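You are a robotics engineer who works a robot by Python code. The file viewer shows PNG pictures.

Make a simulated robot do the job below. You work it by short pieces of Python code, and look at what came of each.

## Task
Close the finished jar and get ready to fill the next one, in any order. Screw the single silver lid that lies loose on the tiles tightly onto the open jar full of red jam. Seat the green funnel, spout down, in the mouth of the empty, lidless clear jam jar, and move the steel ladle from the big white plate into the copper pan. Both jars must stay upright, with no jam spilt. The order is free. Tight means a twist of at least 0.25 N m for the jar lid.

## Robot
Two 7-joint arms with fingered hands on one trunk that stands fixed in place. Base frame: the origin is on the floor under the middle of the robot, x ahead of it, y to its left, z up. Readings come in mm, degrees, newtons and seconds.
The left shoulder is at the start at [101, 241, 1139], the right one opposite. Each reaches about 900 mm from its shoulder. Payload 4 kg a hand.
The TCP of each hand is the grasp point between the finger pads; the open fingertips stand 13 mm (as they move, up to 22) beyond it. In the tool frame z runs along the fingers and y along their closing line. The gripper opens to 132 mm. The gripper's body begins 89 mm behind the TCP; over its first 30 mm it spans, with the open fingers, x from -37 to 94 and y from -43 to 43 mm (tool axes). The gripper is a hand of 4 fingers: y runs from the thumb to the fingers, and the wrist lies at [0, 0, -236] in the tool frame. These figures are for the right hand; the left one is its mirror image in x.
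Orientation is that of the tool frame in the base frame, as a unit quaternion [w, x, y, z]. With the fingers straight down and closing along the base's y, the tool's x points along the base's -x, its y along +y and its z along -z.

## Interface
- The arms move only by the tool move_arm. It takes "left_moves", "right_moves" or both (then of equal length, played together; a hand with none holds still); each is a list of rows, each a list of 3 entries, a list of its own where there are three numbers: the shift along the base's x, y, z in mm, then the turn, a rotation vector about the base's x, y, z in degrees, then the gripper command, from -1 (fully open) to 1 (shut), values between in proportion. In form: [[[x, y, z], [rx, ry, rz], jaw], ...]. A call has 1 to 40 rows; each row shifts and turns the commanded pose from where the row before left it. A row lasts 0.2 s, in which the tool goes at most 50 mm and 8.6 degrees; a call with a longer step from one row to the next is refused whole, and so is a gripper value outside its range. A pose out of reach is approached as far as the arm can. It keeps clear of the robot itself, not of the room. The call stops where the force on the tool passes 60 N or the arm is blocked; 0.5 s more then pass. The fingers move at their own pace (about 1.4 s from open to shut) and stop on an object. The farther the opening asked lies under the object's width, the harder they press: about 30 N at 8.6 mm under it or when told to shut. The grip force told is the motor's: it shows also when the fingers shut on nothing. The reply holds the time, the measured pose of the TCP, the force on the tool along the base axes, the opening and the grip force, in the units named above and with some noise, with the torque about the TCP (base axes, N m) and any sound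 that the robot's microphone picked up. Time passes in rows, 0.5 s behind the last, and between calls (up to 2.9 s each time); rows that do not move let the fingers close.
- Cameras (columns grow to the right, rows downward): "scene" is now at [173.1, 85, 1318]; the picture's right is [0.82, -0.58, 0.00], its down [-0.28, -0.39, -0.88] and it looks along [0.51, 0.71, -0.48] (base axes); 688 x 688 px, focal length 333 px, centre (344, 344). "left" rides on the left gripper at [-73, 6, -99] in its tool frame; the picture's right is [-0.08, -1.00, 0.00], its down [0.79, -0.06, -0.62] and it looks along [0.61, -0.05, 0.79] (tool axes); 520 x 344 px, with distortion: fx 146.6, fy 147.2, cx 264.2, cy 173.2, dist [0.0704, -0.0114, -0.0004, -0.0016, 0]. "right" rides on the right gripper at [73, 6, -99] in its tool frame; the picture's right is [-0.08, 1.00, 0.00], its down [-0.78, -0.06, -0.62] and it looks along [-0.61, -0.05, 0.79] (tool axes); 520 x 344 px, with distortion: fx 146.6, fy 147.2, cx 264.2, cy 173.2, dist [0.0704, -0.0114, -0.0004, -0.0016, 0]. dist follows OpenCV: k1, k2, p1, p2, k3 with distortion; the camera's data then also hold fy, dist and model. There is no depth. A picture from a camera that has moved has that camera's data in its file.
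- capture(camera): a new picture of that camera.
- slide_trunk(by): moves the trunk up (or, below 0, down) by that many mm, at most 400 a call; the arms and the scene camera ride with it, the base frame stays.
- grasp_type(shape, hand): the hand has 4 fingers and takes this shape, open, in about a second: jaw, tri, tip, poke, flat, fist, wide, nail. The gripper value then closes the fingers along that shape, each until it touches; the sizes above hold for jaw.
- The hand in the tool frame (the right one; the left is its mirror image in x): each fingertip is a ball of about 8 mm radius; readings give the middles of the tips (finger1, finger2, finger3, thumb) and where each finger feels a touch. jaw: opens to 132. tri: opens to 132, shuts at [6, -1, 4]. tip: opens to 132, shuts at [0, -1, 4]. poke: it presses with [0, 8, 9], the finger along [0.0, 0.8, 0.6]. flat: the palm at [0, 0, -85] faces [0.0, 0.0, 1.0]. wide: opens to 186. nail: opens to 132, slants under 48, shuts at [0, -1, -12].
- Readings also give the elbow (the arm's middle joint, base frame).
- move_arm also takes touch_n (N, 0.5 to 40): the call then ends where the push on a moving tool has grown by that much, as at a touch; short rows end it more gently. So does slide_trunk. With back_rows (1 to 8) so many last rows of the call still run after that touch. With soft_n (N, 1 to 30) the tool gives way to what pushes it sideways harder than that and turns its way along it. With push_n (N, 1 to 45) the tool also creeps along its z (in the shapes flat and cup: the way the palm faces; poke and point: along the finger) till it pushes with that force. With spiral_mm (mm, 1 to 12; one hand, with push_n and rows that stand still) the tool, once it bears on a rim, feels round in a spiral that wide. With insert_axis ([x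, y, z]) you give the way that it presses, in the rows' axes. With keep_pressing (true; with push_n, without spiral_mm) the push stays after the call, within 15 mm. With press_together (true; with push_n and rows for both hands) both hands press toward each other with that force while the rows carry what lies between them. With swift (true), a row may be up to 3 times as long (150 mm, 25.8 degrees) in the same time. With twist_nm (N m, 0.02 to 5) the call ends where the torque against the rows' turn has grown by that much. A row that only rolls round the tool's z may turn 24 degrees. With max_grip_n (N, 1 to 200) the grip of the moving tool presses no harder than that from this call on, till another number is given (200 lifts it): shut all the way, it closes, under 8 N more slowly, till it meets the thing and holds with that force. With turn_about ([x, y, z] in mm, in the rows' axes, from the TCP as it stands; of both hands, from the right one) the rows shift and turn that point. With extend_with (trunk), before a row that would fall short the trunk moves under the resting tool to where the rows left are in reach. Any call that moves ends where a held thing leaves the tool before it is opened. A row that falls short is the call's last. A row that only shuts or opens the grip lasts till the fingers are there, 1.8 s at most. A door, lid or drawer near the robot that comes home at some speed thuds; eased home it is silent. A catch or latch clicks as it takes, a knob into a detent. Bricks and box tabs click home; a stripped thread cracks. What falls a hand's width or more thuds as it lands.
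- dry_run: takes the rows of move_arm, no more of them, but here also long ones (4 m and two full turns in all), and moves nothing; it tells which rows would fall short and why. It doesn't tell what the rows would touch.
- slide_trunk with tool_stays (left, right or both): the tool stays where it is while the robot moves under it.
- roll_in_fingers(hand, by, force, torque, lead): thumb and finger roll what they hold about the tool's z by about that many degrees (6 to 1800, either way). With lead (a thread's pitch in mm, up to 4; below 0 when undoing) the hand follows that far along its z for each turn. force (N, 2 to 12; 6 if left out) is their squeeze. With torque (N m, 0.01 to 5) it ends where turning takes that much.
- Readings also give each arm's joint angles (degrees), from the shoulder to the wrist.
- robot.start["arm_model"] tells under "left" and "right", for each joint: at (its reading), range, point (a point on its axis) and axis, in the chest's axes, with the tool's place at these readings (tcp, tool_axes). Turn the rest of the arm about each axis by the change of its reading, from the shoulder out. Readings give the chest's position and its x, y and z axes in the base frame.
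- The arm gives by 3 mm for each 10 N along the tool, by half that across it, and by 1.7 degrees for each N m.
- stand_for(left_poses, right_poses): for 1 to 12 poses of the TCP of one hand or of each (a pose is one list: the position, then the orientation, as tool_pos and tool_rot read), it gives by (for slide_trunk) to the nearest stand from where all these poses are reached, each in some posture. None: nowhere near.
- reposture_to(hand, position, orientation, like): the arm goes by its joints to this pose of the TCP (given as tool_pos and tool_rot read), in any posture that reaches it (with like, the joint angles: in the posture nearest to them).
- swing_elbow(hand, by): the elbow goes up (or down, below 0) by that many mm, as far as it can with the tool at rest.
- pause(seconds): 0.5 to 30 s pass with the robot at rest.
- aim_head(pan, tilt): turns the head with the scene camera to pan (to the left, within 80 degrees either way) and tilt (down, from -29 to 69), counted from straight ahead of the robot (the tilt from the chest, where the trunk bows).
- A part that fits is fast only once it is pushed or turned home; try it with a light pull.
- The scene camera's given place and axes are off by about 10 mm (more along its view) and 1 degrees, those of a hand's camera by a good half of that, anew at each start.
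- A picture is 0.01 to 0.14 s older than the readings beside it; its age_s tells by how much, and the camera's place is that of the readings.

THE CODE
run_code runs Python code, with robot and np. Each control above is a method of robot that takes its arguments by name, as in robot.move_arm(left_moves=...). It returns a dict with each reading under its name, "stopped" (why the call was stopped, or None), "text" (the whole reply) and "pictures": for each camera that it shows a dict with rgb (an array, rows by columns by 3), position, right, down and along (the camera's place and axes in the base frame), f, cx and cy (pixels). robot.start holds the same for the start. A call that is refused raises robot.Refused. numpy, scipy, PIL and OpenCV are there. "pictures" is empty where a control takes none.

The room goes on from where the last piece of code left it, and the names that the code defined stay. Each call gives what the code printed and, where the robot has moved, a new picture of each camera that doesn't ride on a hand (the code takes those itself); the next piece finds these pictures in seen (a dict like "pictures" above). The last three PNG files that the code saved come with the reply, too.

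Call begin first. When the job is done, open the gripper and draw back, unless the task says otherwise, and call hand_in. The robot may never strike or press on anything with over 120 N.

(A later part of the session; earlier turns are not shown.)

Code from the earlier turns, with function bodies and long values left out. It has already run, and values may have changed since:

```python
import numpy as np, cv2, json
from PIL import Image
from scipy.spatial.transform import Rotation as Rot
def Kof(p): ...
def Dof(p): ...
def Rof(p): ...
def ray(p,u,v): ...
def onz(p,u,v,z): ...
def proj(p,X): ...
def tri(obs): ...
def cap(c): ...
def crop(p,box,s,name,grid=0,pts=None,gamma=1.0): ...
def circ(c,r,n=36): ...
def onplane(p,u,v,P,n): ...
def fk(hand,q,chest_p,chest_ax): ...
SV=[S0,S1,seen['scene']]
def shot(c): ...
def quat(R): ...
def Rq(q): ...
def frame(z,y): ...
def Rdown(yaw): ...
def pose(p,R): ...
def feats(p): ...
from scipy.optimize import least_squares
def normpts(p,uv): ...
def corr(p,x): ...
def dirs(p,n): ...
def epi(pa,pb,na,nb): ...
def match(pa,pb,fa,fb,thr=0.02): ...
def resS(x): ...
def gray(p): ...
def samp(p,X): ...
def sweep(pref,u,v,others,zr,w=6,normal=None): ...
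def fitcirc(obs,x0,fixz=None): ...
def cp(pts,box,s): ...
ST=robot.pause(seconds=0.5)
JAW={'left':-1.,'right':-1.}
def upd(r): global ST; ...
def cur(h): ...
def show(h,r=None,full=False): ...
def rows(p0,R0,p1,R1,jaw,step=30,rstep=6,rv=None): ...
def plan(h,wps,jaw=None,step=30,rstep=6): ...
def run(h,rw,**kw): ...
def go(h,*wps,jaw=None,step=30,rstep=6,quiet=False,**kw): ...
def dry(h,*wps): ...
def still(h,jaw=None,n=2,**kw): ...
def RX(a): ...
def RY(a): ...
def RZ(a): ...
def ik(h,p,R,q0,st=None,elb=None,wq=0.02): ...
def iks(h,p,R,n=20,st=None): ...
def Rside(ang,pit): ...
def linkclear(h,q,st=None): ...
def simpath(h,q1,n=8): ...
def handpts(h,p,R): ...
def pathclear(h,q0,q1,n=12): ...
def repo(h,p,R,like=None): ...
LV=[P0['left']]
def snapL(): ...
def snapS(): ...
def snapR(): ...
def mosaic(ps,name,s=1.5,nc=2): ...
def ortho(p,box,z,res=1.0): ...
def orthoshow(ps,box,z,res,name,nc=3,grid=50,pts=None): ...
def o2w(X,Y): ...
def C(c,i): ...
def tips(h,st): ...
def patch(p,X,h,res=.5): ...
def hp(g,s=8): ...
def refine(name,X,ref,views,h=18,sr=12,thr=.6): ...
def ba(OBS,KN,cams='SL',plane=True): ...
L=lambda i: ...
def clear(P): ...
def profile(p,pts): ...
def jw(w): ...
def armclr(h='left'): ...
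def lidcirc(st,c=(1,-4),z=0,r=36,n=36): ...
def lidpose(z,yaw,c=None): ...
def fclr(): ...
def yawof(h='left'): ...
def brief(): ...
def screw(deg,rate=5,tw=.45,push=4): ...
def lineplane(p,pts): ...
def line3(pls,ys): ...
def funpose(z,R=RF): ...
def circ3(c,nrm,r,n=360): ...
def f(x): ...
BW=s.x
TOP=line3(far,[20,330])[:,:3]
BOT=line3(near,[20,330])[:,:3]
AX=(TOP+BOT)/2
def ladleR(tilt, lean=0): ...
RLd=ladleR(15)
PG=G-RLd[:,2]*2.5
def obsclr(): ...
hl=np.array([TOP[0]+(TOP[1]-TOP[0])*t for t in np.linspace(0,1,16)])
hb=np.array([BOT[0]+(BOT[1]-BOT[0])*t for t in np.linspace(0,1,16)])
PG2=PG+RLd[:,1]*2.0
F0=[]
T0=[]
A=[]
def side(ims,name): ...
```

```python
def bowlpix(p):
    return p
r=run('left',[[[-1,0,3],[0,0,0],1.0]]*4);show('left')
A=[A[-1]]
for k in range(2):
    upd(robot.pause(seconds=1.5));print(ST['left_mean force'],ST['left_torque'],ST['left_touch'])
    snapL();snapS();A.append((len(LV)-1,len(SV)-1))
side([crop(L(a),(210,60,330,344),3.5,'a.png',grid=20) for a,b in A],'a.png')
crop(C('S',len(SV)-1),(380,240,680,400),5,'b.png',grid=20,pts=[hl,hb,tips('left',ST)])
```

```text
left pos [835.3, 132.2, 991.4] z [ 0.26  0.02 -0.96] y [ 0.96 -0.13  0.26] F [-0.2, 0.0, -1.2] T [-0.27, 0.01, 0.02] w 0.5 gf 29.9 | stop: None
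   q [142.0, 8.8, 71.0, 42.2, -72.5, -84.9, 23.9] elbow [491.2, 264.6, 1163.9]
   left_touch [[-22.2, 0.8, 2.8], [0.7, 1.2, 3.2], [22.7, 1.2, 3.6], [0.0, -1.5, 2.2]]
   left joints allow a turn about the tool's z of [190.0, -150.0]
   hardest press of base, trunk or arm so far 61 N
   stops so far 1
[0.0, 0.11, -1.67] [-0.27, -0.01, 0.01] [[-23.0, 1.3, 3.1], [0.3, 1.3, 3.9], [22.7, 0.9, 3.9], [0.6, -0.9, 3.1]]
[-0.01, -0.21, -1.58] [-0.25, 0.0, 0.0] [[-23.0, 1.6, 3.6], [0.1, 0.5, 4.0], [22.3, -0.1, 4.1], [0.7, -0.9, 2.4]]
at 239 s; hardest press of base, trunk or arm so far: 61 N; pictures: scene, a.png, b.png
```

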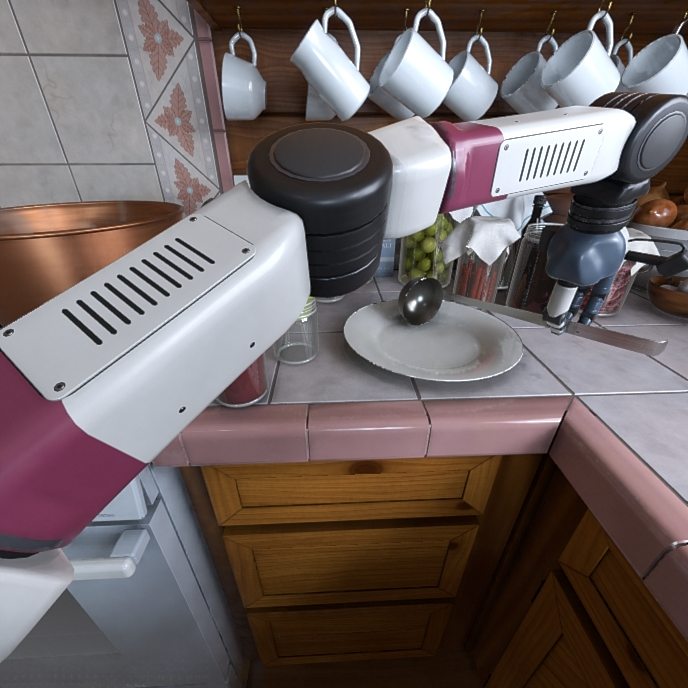

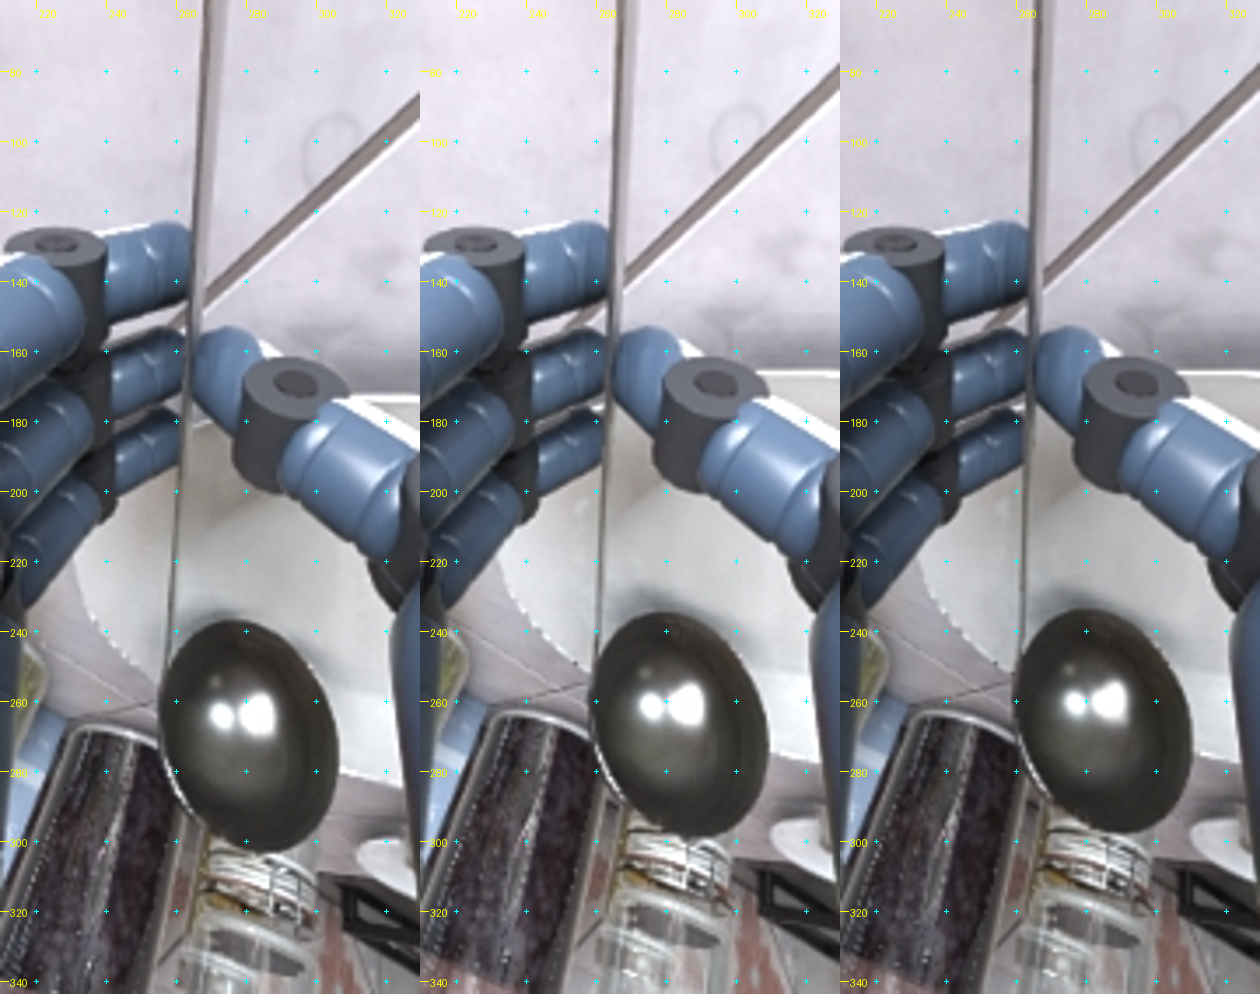

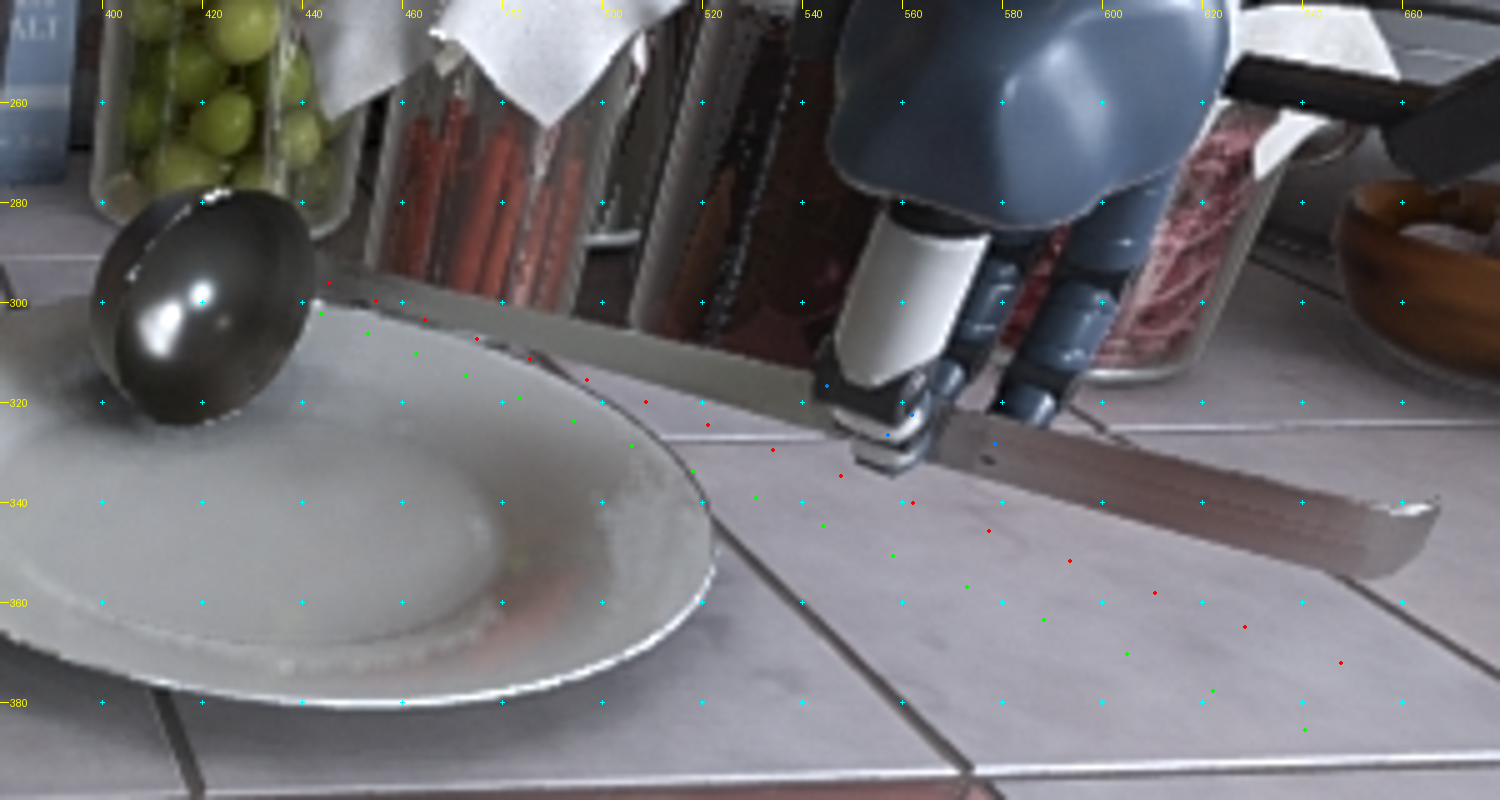

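```python
def bowledge(p):
    g=gray(p);prof=g[200:330,274:284].mean(1);d=np.gradient(prof)
    k=np.argmin(d[:50]);w=np.clip(-d[k-2:k+3],0,None);return round(float(200+(np.arange(k-2,k+3)*w).sum()/w.sum()),2)
print([bowledge(LV[a]) for a,b in A])
still('left',1.0,2,max_grip_n=200);print(ST['left_finger_force'],bowledge(cap('left')))
r=run('left',[[[-1,0,3],[0,0,0],1.0]]*4);show('left');print(ST['t'],bowledge(cap('left')))
for k in range(3):
    upd(robot.pause(seconds=2));print(ST['t'],ST['left_mean force'],ST['left_torque'],ST['left_finger_force'],bowledge(cap('left')))
snapL();snapS()
crop(C('S',len(SV)-1),(380,240,680,400),5,'b.png',grid=20,pts=[hl,hb,tips('left',ST)])
```

```text
[236.99, 234.67, 233.71]
30.1 233.73
left pos [831.0, 131.9, 1002.7] z [ 0.26  0.02 -0.96] y [ 0.96 -0.13  0.26] F [-0.1, -0.3, -1.9] T [-0.27, 0.0, -0.01] w 0.5 gf 30.0 | stop: None
   q [143.2, 8.9, 71.0, 42.4, -71.9, -85.8, 23.9] elbow [488.4, 263.9, 1170.3]
   left_touch [[-23.3, 2.3, 3.8], [0.4, 1.2, 3.6], [22.9, -0.5, 3.7], [0.0, -0.9, 2.8]]
   left joints allow a turn about the tool's z of [190.0, -150.0]
   hardest press of base, trunk or arm so far 61 N
   stops so far 1
240.1 233.63
242.1 [0.11, 0.0, -1.54] [-0.28, 0.01, 0.02] 30.1 233.29
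244.1 [-0.05, -0.04, -1.46] [-0.28, -0.02, -0.02] 29.9 233.26
246.1 [0.09, 0.08, -1.48] [-0.25, -0.02, 0.0] 29.8 233.28
at 247 s; hardest press of base, trunk or arm so far: 61 N; pictures: scene, b.png
```

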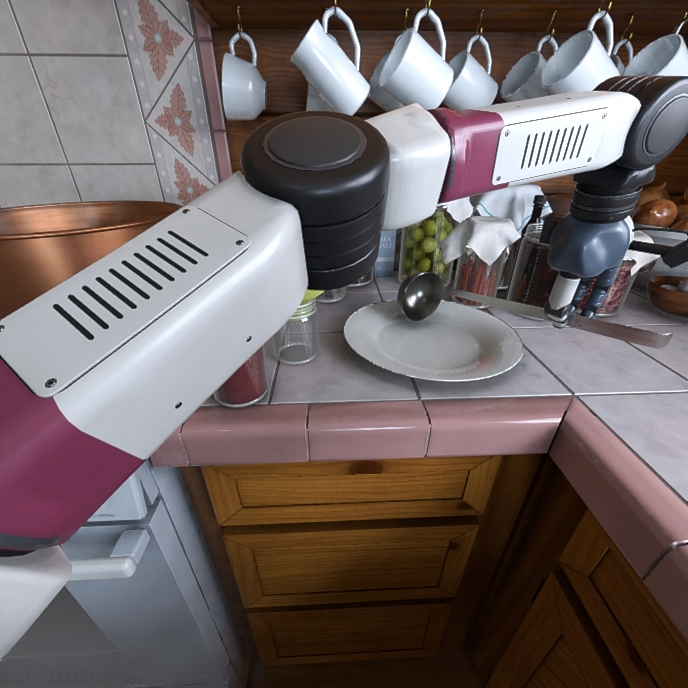

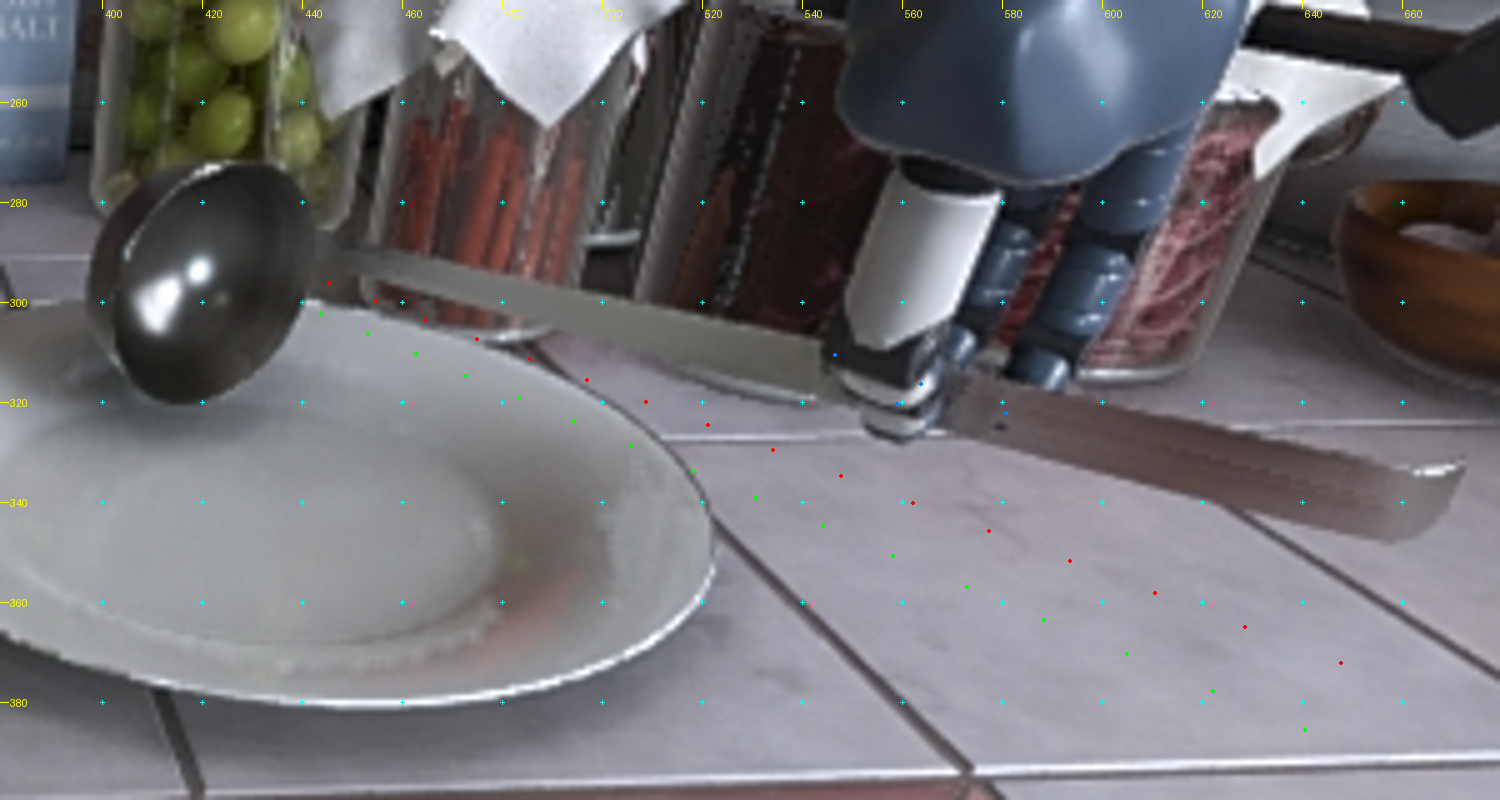

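```python
pS=C('S',len(SV)-1);pL=L(len(LV)-1)
g=gray(pL);m=(cv2.GaussianBlur(g,(0,0),1)<110).astype('u1');m[:225]=0;m[285:]=0;m[:,:257]=0;m[:,316:]=0
cs=max(cv2.findContours(m,cv2.RETR_EXTERNAL,cv2.CHAIN_APPROX_NONE)[0],key=len)[:,0];cs=cs[(cs[:,1]<280)&((cs[:,1]<255)|(cs[:,0]>285))][::8]
obs=[(pS,cp([(225,165),(170,195),(125,255),(110,320),(125,380),(175,403),(240,383),(295,325),(318,255),(305,195),(270,168)],(380,240),5)),(pL,[tuple(c) for c in cs.astype(float)])]
s=least_squares(f,[815,340,985,-.4,-.1,44],diff_step=1e-5,loss='soft_l1');print(s.x,np.abs(s.fun).max())
p,R=cur('left');BT=(s.x[:3]-p)@R;BN=np.array([s.x[3],-1,s.x[4]]);BN=BN/np.linalg.norm(BN)@R;print('bowl centre in tool',BT,'opening normal',BN)
def toolR(H,pitch,roll):
    # heading H of tool x, pitch up of tool x, roll: tool z tilted to the right of heading
    x=np.array([np.cos(np.radians(H)),np.sin(np.radians(H)),0]);z=np.array([0,0,-1.]);return np.stack([x,np.cross(z,x),z],1)@RY(pitch)@RX(-roll)
print(toolR(83,3,15),RLd)
def bowl(st=None):
    p,R=cur('left');return p+R@BT
R1=toolR(85,15,20);R2=toolR(90,22,20)
way=[((790,130,1040),toolR(84,8,17)),((720,140,1090),R1),((620,170,1150),R2)]
for w in way: print(w[0],(w[0]+w[1]@BT).round(0),'wrist',(w[0]-w[1][:,2]*236).round(0))
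dry('left',*way)
for H in [90,105,120]:
  for roll in [0,20]:
    R=toolR(H,-28,roll);hd=np.array([np.cos(np.radians(H)),np.sin(np.radians(H)),0]);B=np.array([407,690,1002.])+hd*50;P=B-R@BT
    print(H,roll,P.round(0),(P-R[:,2]*236).round(0),robot.stand_for(left_poses=[pose(P,R),pose(P+[0,0,100],R)])['text'])
```

```text
[813.54 345.02 979.89  -0.41  -0.02  45.7 ] 1.0103369668822553
bowl centre in tool [208.18 -49.7   21.75] opening normal [-0.96 -0.25 -0.1 ]
[[ 0.12  0.96  0.26]
 [ 0.99 -0.13  0.02]
 [ 0.05  0.26 -0.96]] [[ 0.12  0.96  0.26]
 [ 0.99 -0.13  0.02]
 [ 0.05  0.26 -0.96]]
(790, 130, 1040) [ 771.  344. 1034.] wrist [ 718.  106. 1263.]
(720, 140, 1090) [ 699.  353. 1108.] wrist [ 635.   90. 1304.]
(620, 170, 1150) [ 581.  377. 1193.] wrist [ 539.   87. 1356.]
every row is in reach
left fingertips at the last pose, as now bent (base frame): [[628.0, 149.0, 1140.0], [627.0, 170.0, 1148.0], [627.0, 191.0, 1157.0], [614.0, 172.0, 1145.0]]
90 0 [ 457.  566. 1119.] [ 457.  677. 1327.] by: 200.0
90 20 [ 446.  574. 1133.] [ 366.  678. 1329.] by: 200.0
105 0 [ 487.  583. 1119.] [ 458.  690. 1327.] by: None
105 20 [ 475.  588. 1133.] [ 370.  668. 1329.] by: 200.0
120 0 [ 512.  608. 1119.] [ 456.  704. 1327.] by: None
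120 20 [ 499.  609. 1133.] [ 377.  659. 1329.] by: 200.0
at 247 s; hardest press of base, trunk or arm so far: 61 N; pictures: scene
```

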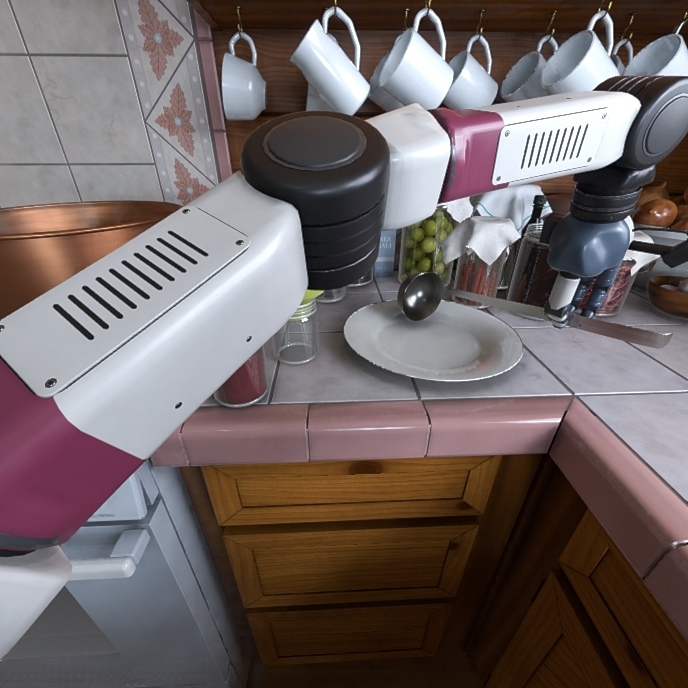

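```python
from scipy.spatial.transform import Slerp
def smooth(h,wps,vmax=14,jaw=None):
    p,R=cur(h);Ps=[p]+[np.array(w[0],float) for w in wps];Rs=[R]+[w[1] for w in wps];jaw=JAW[h] if jaw is None else jaw
    seg=[max(np.linalg.norm(Ps[i+1]-Ps[i]),np.linalg.norm(Rot.from_matrix(Rs[i+1]@Rs[i].T).as_rotvec())*260,1e-3) for i in range(len(wps))]
    S=np.r_[0,np.cumsum(seg)];n=int(np.ceil(S[-1]/vmax))+3;v=np.ones(n);k=min(3,n//2)
    for i in range(k): v[i]=v[-1-i]=(i+1)/(k+1)
    s=np.r_[0,np.cumsum(v)]/v.sum()*S[-1];s[-1]=S[-1];s=np.clip(s,0,S[-1])
    PP=np.stack([np.interp(s,S,np.array(Ps)[:,i]) for i in range(3)],1);RR=Slerp(S,Rot.from_matrix(np.array(Rs)))(s)
    return [[(PP[i+1]-PP[i]).tolist(),np.degrees((RR[i+1]*RR[i].inv()).as_rotvec()).tolist(),float(jaw)] for i in range(n)]
def lad():
    p=snapL();print('   t',ST['t'],'bowl',bowl().round(0),'F',ST['left_mean force'],'T',ST['left_torque'],'edge',bowledge(p),'touch',ST.get('left_touch'))
r=run('left',smooth('left',[((790,130,1045),toolR(84,8,17)),((750,120,1110),R1)],vmax=12));show('left');obsclr();lad()
if not r['stopped']:
    r=upd(robot.slide_trunk(by=100,tool_stays='both'));print(r['chest position'],r['chest axes'][0],r['stopped']);show('left');show('right');obsclr();lad()
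crop(L(len(LV)-1),(130,60,400,344),3.5,'a.png',grid=20)
```

```text
left pos [749.8, 118.1, 1109.6] z [ 0.35  0.22 -0.91] y [ 0.93 -0.18  0.32] F [-0.6, 0.0, -1.8] T [-0.27, -0.02, 0.0] w 0.2 gf 29.6 | stop: None
   q [160.6, 10.7, 68.7, 61.5, -72.9, -94.0, 35.7] elbow [439.5, 276.7, 1250.3]
   left_touch [[-23.0, 1.7, 3.7], [-0.6, 1.0, 3.8], [23.4, 0.2, 4.4], [0.0, -0.7, 3.1]]
   left joints allow a turn about the tool's z of [210.0, -140.0]
   hardest press of base, trunk or arm so far 61 N
   stops so far 1
   axis to pan 278 funnel 250 jam 232 cab 369 elbow [ 439.  277. 1250.] wrist [ 668.   69. 1324.]
   t 250.6 bowl [ 730.  331. 1129.] F [0.14, -0.09, -1.66] T [-0.28, -0.03, -0.04] edge 230.21 touch [[-22.6, 0.8, 3.5], [-0.1, 0.8, 3.8], [23.0, 0.3, 4.1], [0.5, -1.9, 2.7]]
[80.0, -0.2, 1145.6] [0.9817, 0.0, -0.1904] None
left pos [750.9, 121.0, 1108.7] z [ 0.36  0.21 -0.91] y [ 0.93 -0.17  0.33] F [0.2, 0.6, -2.0] T [-0.26, 0.0, 0.03] w 0.3 gf 29.8 | stop: None
   q [130.2, 6.1, 63.0, 52.2, -76.5, -82.9, 32.6] elbow [402.8, 252.7, 1296.4]
   left_touch [[-23.2, 1.9, 3.9], [-0.7, 0.5, 4.1], [22.6, 0.4, 3.9], [-0.8, -0.7, 3.2]]
   hardest press of base, trunk or arm so far 61 N
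   stops so far 1
right pos [611.7, -192.7, 1166.5] z [ 0.63  0.57 -0.53] y [ 0.67 -0.75 -0.  ] F [0.3, -0.2, -0.4] T [0.05, 0.04, 0.01] w 96.7 gf 0.2 | stop: None
   q [144.2, 64.9, 65.1, 115.9, -76.4, -38.6, 100.1] elbow [233.3, -538.7, 1250.9]
   hardest press of base, trunk or arm so far 61 N
   stops so far 1
   axis to pan 322 funnel 313 jam 310 cab 371 elbow [ 407.  251. 1298.] wrist [ 667.   68. 1323.]
   t 253.4 bowl [ 730.  333. 1128.] F [-0.03, -0.18, -1.34] T [-0.3, 0.02, 0.01] edge 226.02 touch [[-23.2, 3.1, 3.6], [0.5, 0.4, 3.8], [22.7, 0.7, 4.1], [0.4, -0.9, 3.0]]
at 253 s; hardest press of base, trunk or arm so far: 61 N; pictures: scene, a.png
```

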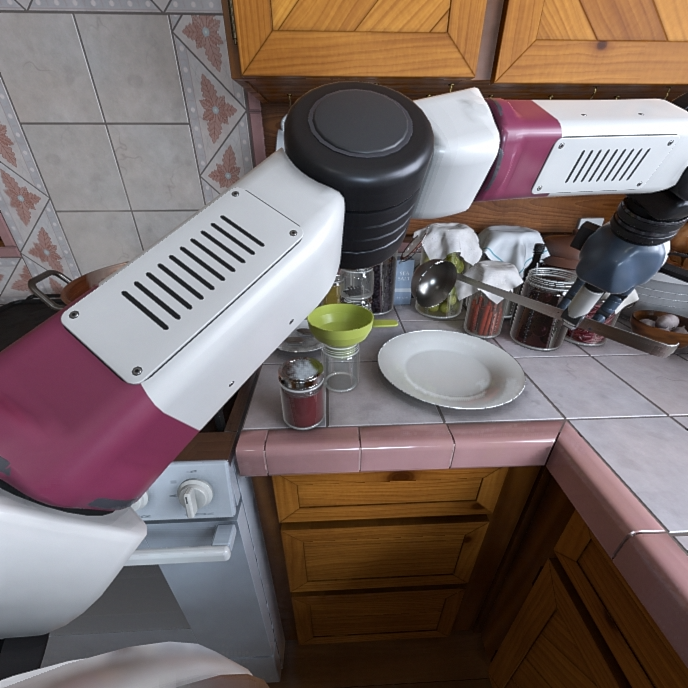

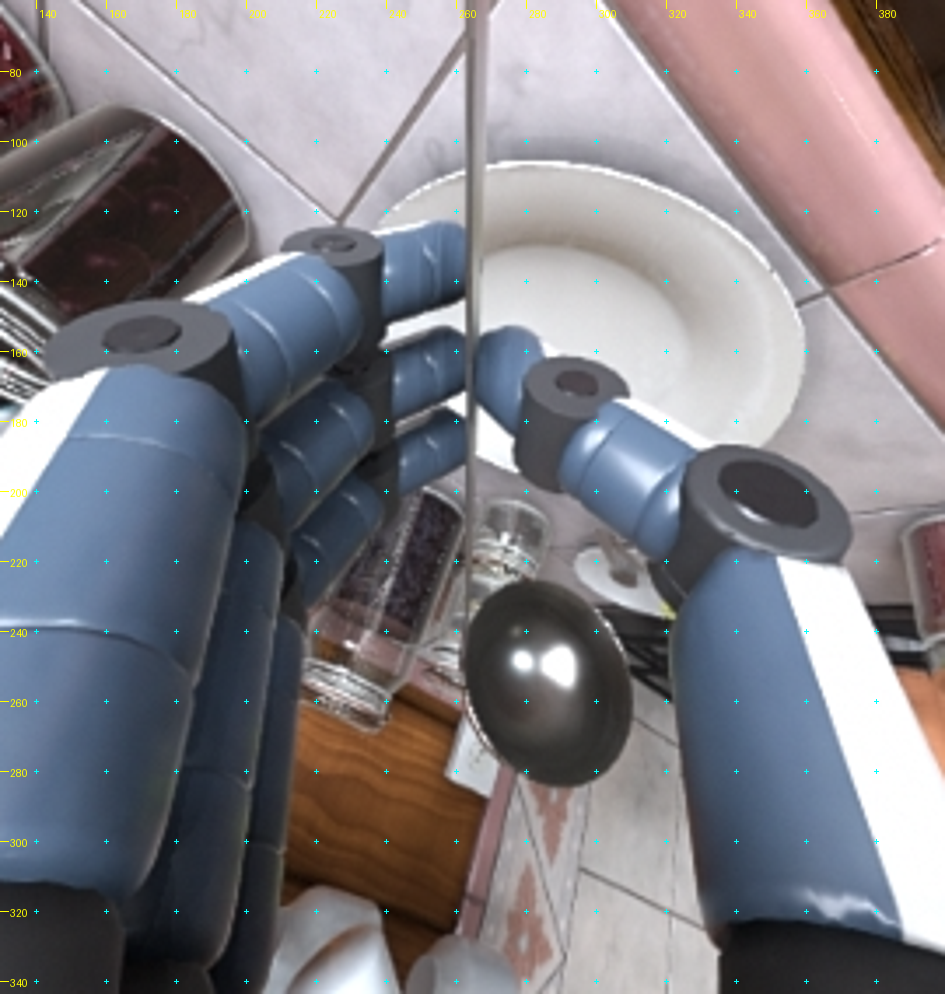

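```python
snapS();pS=C('S',len(SV)-1);pL=L(len(LV)-1)
crop(pS,(400,240,688,370),5,'b.png',grid=20)
crop(pL,(240,200,330,300),8,'a.png',grid=10)
```

```text
at 253 s; hardest press of base, trunk or arm so far: 61 N; pictures: b.png, a.png
```

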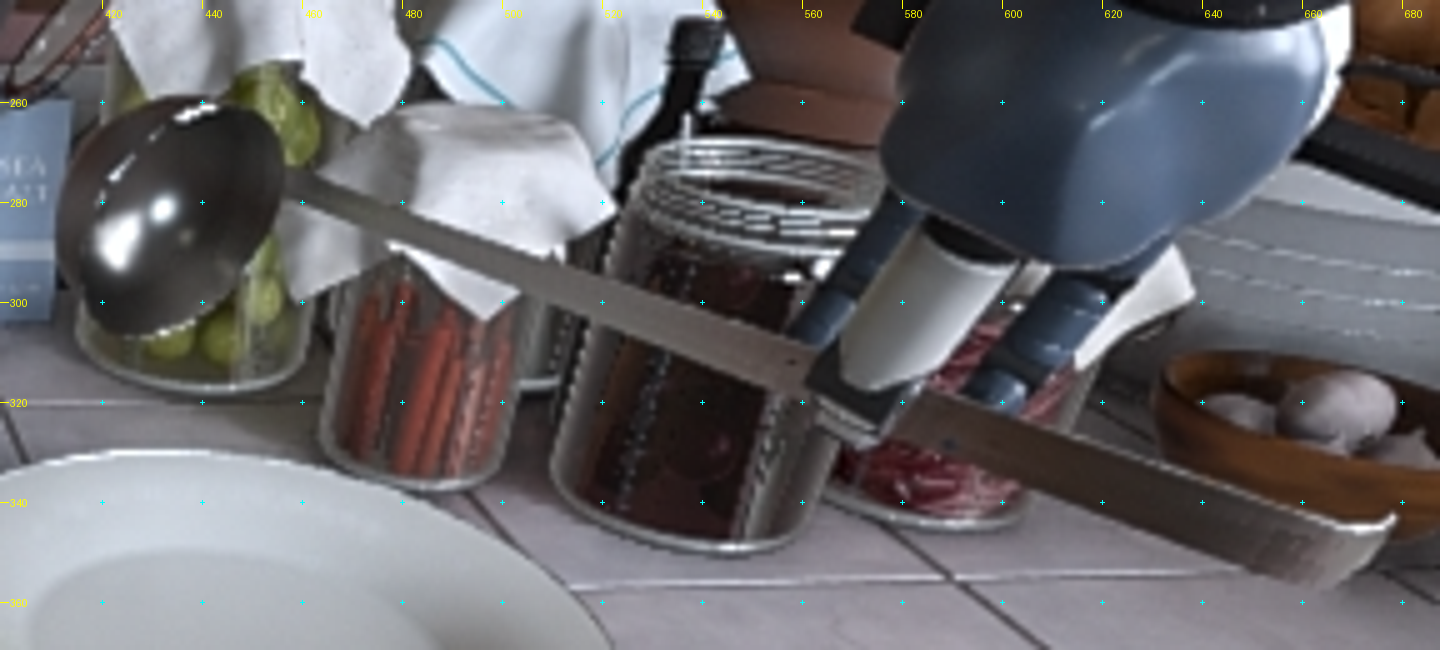

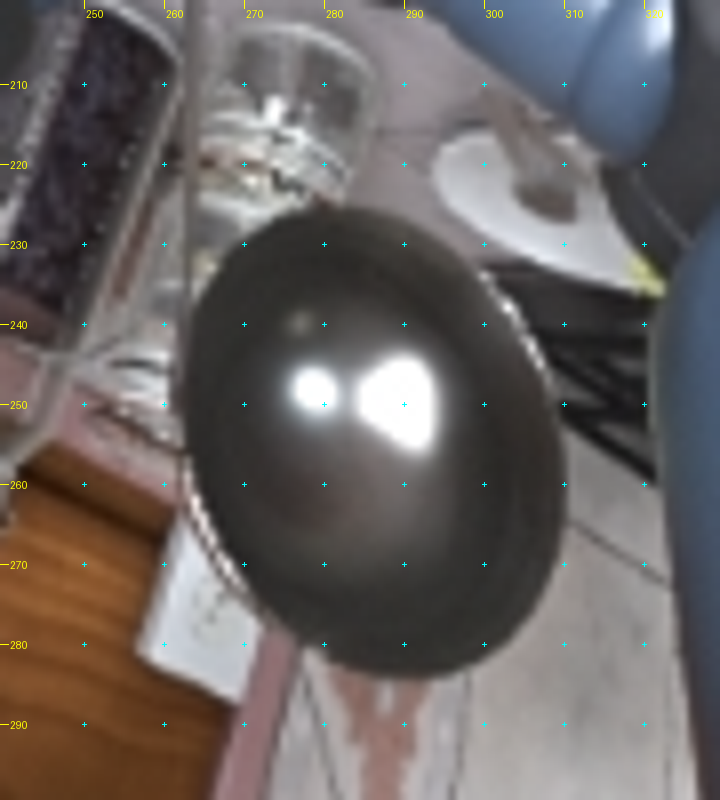

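```python
# ladle model in its own frame: origin on the axis at the handle's end, x to the bowl
R_l0=ladleR(0);O_l0=AX[0].copy()
toL=lambda P:(np.atleast_2d(P)-O_l0)@R_l0
M_rim=toL(circ3(BW[:3],np.array([BW[3],-1,BW[4]]),BW[5],720));M_c=toL(BW[:3])[0]
tt=np.linspace(0.02,1,500)[:,None];M_top=toL(TOP[0]+(TOP[1]-TOP[0])*tt);M_bot=toL(BOT[0]+(BOT[1]-BOT[0])*tt)
def sd(q,uv):
    d=np.linalg.norm(q-uv,axis=1);k=d.argmin();t=q[min(k+1,len(q)-1)]-q[max(k-1,0)];t/=np.linalg.norm(t);return t[0]*(uv[1]-q[k,1])-t[1]*(uv[0]-q[k,0])
def fitladle(obs,O0,R0):
    def f(x):
        R=Rot.from_rotvec(x[3:]/200).as_matrix()@R0;O=O0+R0@[200,0,0]+x[:3]-R@[200,0,0];out=[]
        for p,M,pts in obs:
            q=proj(p,O+M@R.T);out+=[sd(q,np.array(uv)) for uv in pts]
        return np.r_[out,x*.003]
    s=least_squares(f,np.full(6,.5),diff_step=1e-2,loss='soft_l1');x=s.x;R=Rot.from_rotvec(x[3:]/200).as_matrix()@R0
    print('res',np.abs(s.fun).mean().round(2),np.abs(s.fun).max().round(2));return O0+R0@[200,0,0]+x[:3]-R@[200,0,0],R
bq=((400,240),5);bl=((240,200),8)
obs=[(pS,M_rim,cp([(210,102),(160,125),(105,190),(82,260),(95,315),(140,336),(200,313),(258,250),(287,180),(268,125)],*bq)),
(pL,M_rim,cp([(175,370),(210,270),(280,215),(345,206),(450,248),(535,350),(566,480),(530,610),(410,681),(300,645),(210,535)],*bl)),
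(pS,M_top,cp([(420,215),(560,263),(760,330),(1050,427),(1250,492)],*bq)),(pS,M_bot,cp([(380,238),(600,320),(780,388),(1000,472),(1250,565)],*bq)),
(pL,M_top,[(263.3,100),(263.2,140),(263,190),(263,220)])]
p,R=cur('left');R0=R@RY(-10)@RX(10);O,Rl=fitladle(obs,p+R@[0,0,2]-R0[:,0]*112,R0)
O_t=(O-p)@R;R_t=R.T@Rl;print('ladle in tool',O_t,np.degrees(Rot.from_matrix(R_t).as_rotvec()),'bowl',O_t+R_t@M_c,'grip s',-O_t@R_t)
PLC=np.array([771.5,302.8,0]);Z=RZ(-58)
O1=PLC+Z@(O_l0-PLC);Rl1=Z@R_l0
Rt1=Rl1@R_t.T;Pt1=O1-Rt1@O_t;print('target tool',Pt1,Rt1,'bowl',O1+Rl1@M_c,'end',O1)
Rm=Rot.from_rotvec(Rot.from_matrix(Rt1@R.T).as_rotvec()*.5).as_matrix()@R
wayD=[(np.array([785,320,1060])-Rm@(O_t+R_t@M_c),Rm),(Pt1+[0,0,40],Rt1)]
print(wayD[0][0]);dry('left',*wayD,(Pt1,Rt1))
Gn=O1+Rl1@[182,0,0];print('next grip',Gn,robot.stand_for(left_poses=[pose(Gn+[0,0,3],Rl1),pose(Gn+[0,0,50],Rl1)])['text'])
```

```text
res 0.35 1.25
ladle in tool [-109.81    6.51  -19.95] [  0.84 -10.4   -3.31] bowl [205.38 -53.27  33.59] grip s [111.8    0.06  -0.18]
target tool [665.83 147.26 951.84] [[ 0.9   0.37  0.22]
 [ 0.36 -0.93  0.08]
 [ 0.23  0.01 -0.97]] bowl [839.48 272.88 966.45] end [564.51 100.39 945.83]
[ 696.9   125.06 1040.43]
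every row is in reach
left fingertips at the last pose, as now bent (base frame): [[649.0, 133.0, 943.0], [669.0, 142.0, 949.0], [690.0, 151.0, 954.0], [664.0, 155.0, 950.0]]
next grip [729.43 176.78 955.32] by: -100.0
at 253 s; hardest press of base, trunk or arm so far: 61 N; pictures: scene
```

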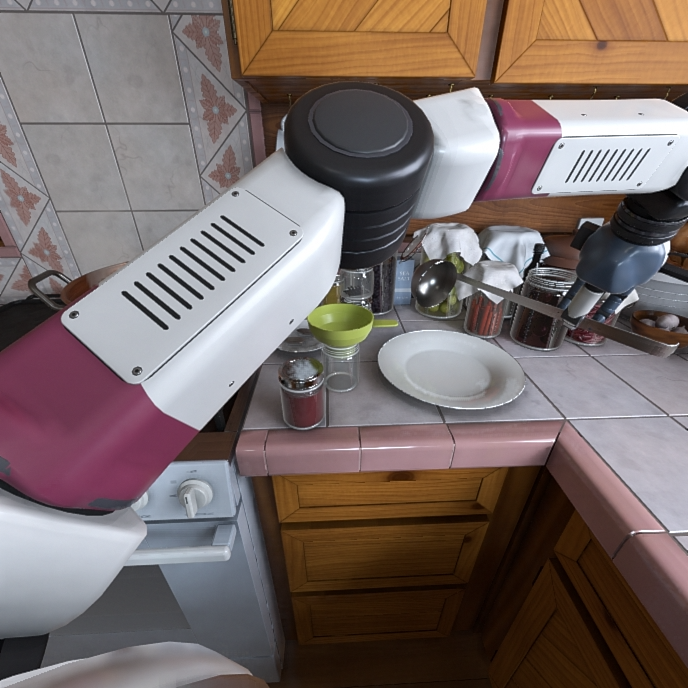

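```python
BT=O_t+R_t@M_c
wayD=[(np.array([775,315,1025])-Rm@BT,Rm),(Pt1+[0,0,28],Rt1)]
r=run('left',smooth('left',wayD,vmax=10));show('left');obsclr();lad()
robot.aim_head(pan=18,tilt=35)
snapS();pS=C('S',len(SV)-1);pL=L(len(LV)-1)
def ladpts(O,R): return [O+M_rim[::20]@R.T,O+M_top[::25]@R.T,O+M_bot[::25]@R.T]
p,R=cur('left');pts=ladpts(p+R@O_t,R@R_t);uv=proj(pS,np.concatenate(pts));lo=uv.min(0).astype(int)-40;hi=uv.max(0).astype(int)+40
crop(pS,(lo[0],lo[1],hi[0],hi[1]),6,'b.png',grid=20,pts=pts)
crop(pL,(200,60,350,320),4,'a.png',grid=20,pts=pts)
```

```text
left pos [667.5, 147.4, 980.9] z [ 0.21  0.08 -0.97] y [ 0.36 -0.93  0.  ] F [0.2, -0.1, -1.6] T [-0.14, 0.23, 0.01] w 0.6 gf 29.7 | stop: None
   q [126.6, 23.5, 62.3, 83.5, -77.4, -73.5, -14.2] elbow [400.3, 354.8, 1268.8]
   left_touch [[-23.5, 0.7, 3.0], [0.2, 0.7, 4.1], [22.8, 1.4, 3.7], [-0.1, -1.3, 2.1]]
   left joints allow a turn about the tool's z of [160.0, -190.0]
   hardest press of base, trunk or arm so far 61 N
   stops so far 1
   axis to pan 228 funnel 234 jam 253 cab 370 elbow [ 400.  354. 1268.] wrist [ 616.  128. 1210.]
   t 260.6 bowl [842. 272. 995.] F [0.04, 0.05, -1.07] T [-0.11, 0.25, 0.0] edge 217.01 touch [[-23.7, 1.3, 3.4], [0.1, 0.9, 4.3], [23.1, 0.3, 3.8], [0.0, -0.5, 3.3]]
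at 262 s; hardest press of base, trunk or arm so far: 61 N; pictures: scene, b.png, a.png
```

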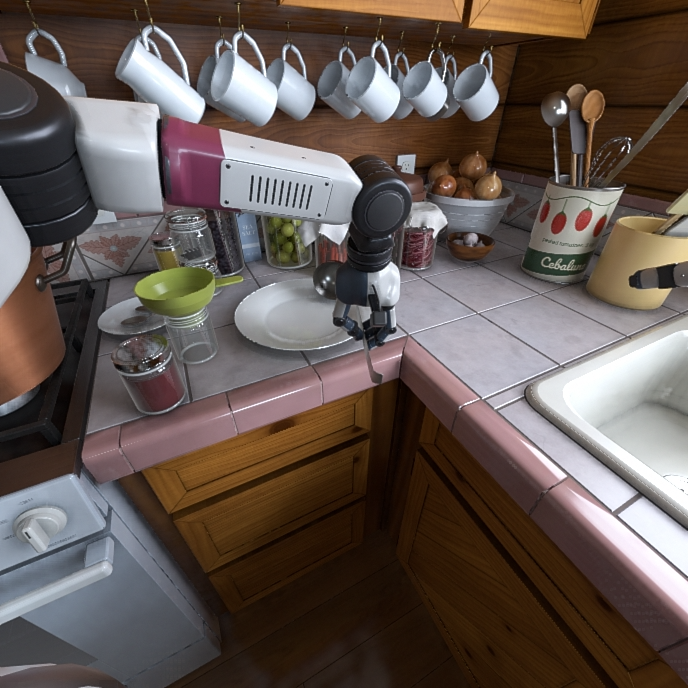

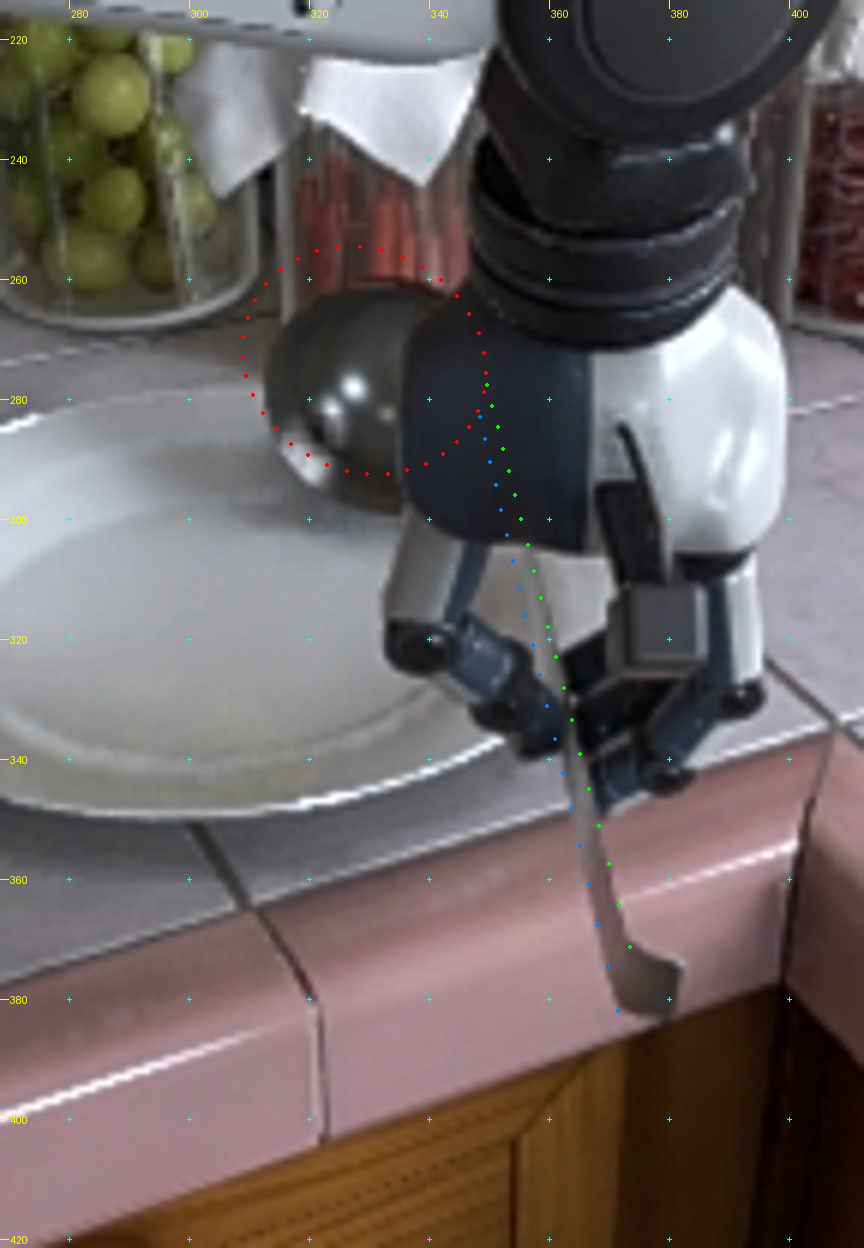

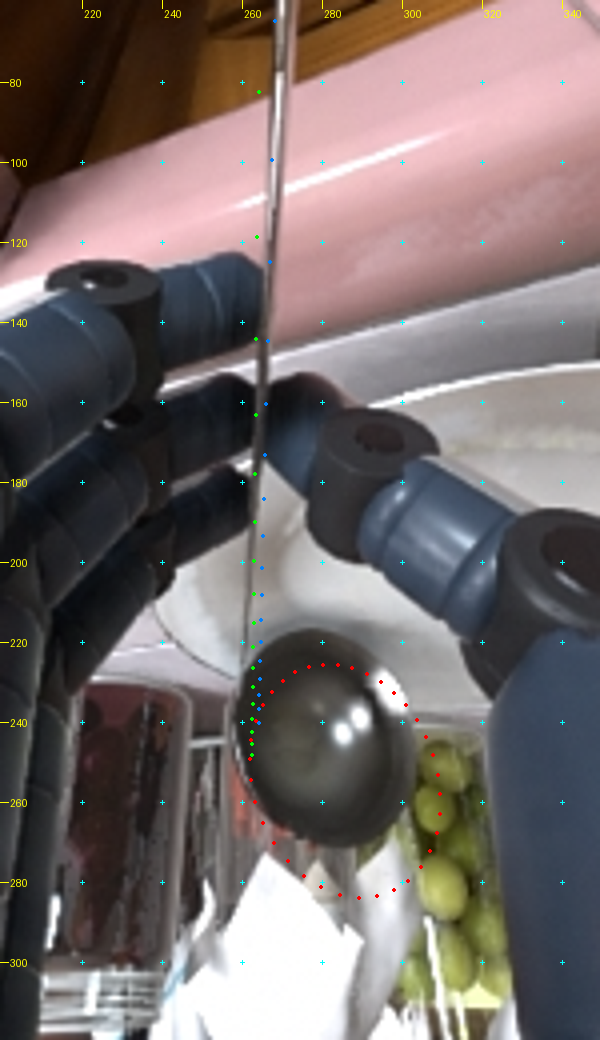

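```python
r=run('left',[[[-0.15,0,-2.5],[0,0,0],1.0]]*10,touch_n=5);show('left');lad()
r=run('left',[[[0,0,-1],[0,0,0],1.0]]*8,touch_n=2.5);show('left');lad()
snapS();pS=C('S',len(SV)-1);pL=L(len(LV)-1)
pts=ladpts(O1,Rl1);uv=proj(pS,np.concatenate(pts));lo=uv.min(0).astype(int)-40;hi=uv.max(0).astype(int)+40
crop(pS,(lo[0],lo[1],hi[0],hi[1]),5,'b.png',grid=20,pts=pts)
crop(pL,(200,60,350,320),4,'a.png',grid=20,pts=pts)
```

```text
left pos [665.7, 147.4, 955.4] z [ 0.22  0.08 -0.97] y [ 0.36 -0.93  0.  ] F [0.0, -0.8, -0.2] T [-0.05, 0.06, 0.04] w 0.0 gf 30.0 | stop: None
   q [125.1, 23.8, 61.6, 85.1, -79.7, -71.5, -12.2] elbow [403.1, 355.5, 1256.1]
   left_touch [[-23.4, 2.1, 5.1], [-0.1, 0.9, 3.9], [22.8, 0.4, 2.6], [-0.1, -1.5, 2.8]]
   left joints allow a turn about the tool's z of [160.0, -190.0]
   hardest press of base, trunk or arm so far 61 N
   stops so far 1
   t 264.7 bowl [840. 273. 971.] F [-0.18, -0.21, -1.05] T [-0.06, 0.08, 0.02] edge 222.82 touch [[-24.0, 2.3, 5.1], [-0.6, 0.6, 3.7], [23.4, -0.1, 2.9], [0.2, -1.3, 2.2]]
left pos [665.1, 145.9, 952.7] z [ 0.22  0.08 -0.97] y [ 0.36 -0.93  0.  ] F [-1.1, -0.9, 0.7] T [0.03, -0.04, 0.02] w 0.0 gf 30.1 | stop: stopped in row 6 (left hand): the force on the tool changed by as much as was asked; the commanded pose now lies on the row's line, as far along as the tool got
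   q [125.0, 23.8, 61.3, 85.4, -80.0, -71.0, -11.8] elbow [404.8, 355.5, 1256.7]
   left_touch [[-22.9, 1.9, 5.1], [-0.7, 1.6, 3.6], [23.0, 0.4, 4.0], [0.0, -1.4, 2.9]]
   left joints allow a turn about the tool's z of [160.0, -190.0]
   hardest press of base, trunk or arm so far 61 N
   stops so far 1
   stopped in row 6 (left hand) the force on the tool changed by as much as was asked; the commanded pose now lies on the row's line, as far along as the tool got
   t 266.9 bowl [839. 271. 968.] F [-0.4, -0.18, 0.65] T [-0.01, -0.02, 0.03] edge 224.2 touch [[-23.2, 1.7, 5.3], [0.2, 2.1, 4.0], [22.7, -0.1, 4.1], [-0.5, -0.5, 2.6]]
at 267 s; hardest press of base, trunk or arm so far: 61 N; pictures: scene, b.png, a.png
```

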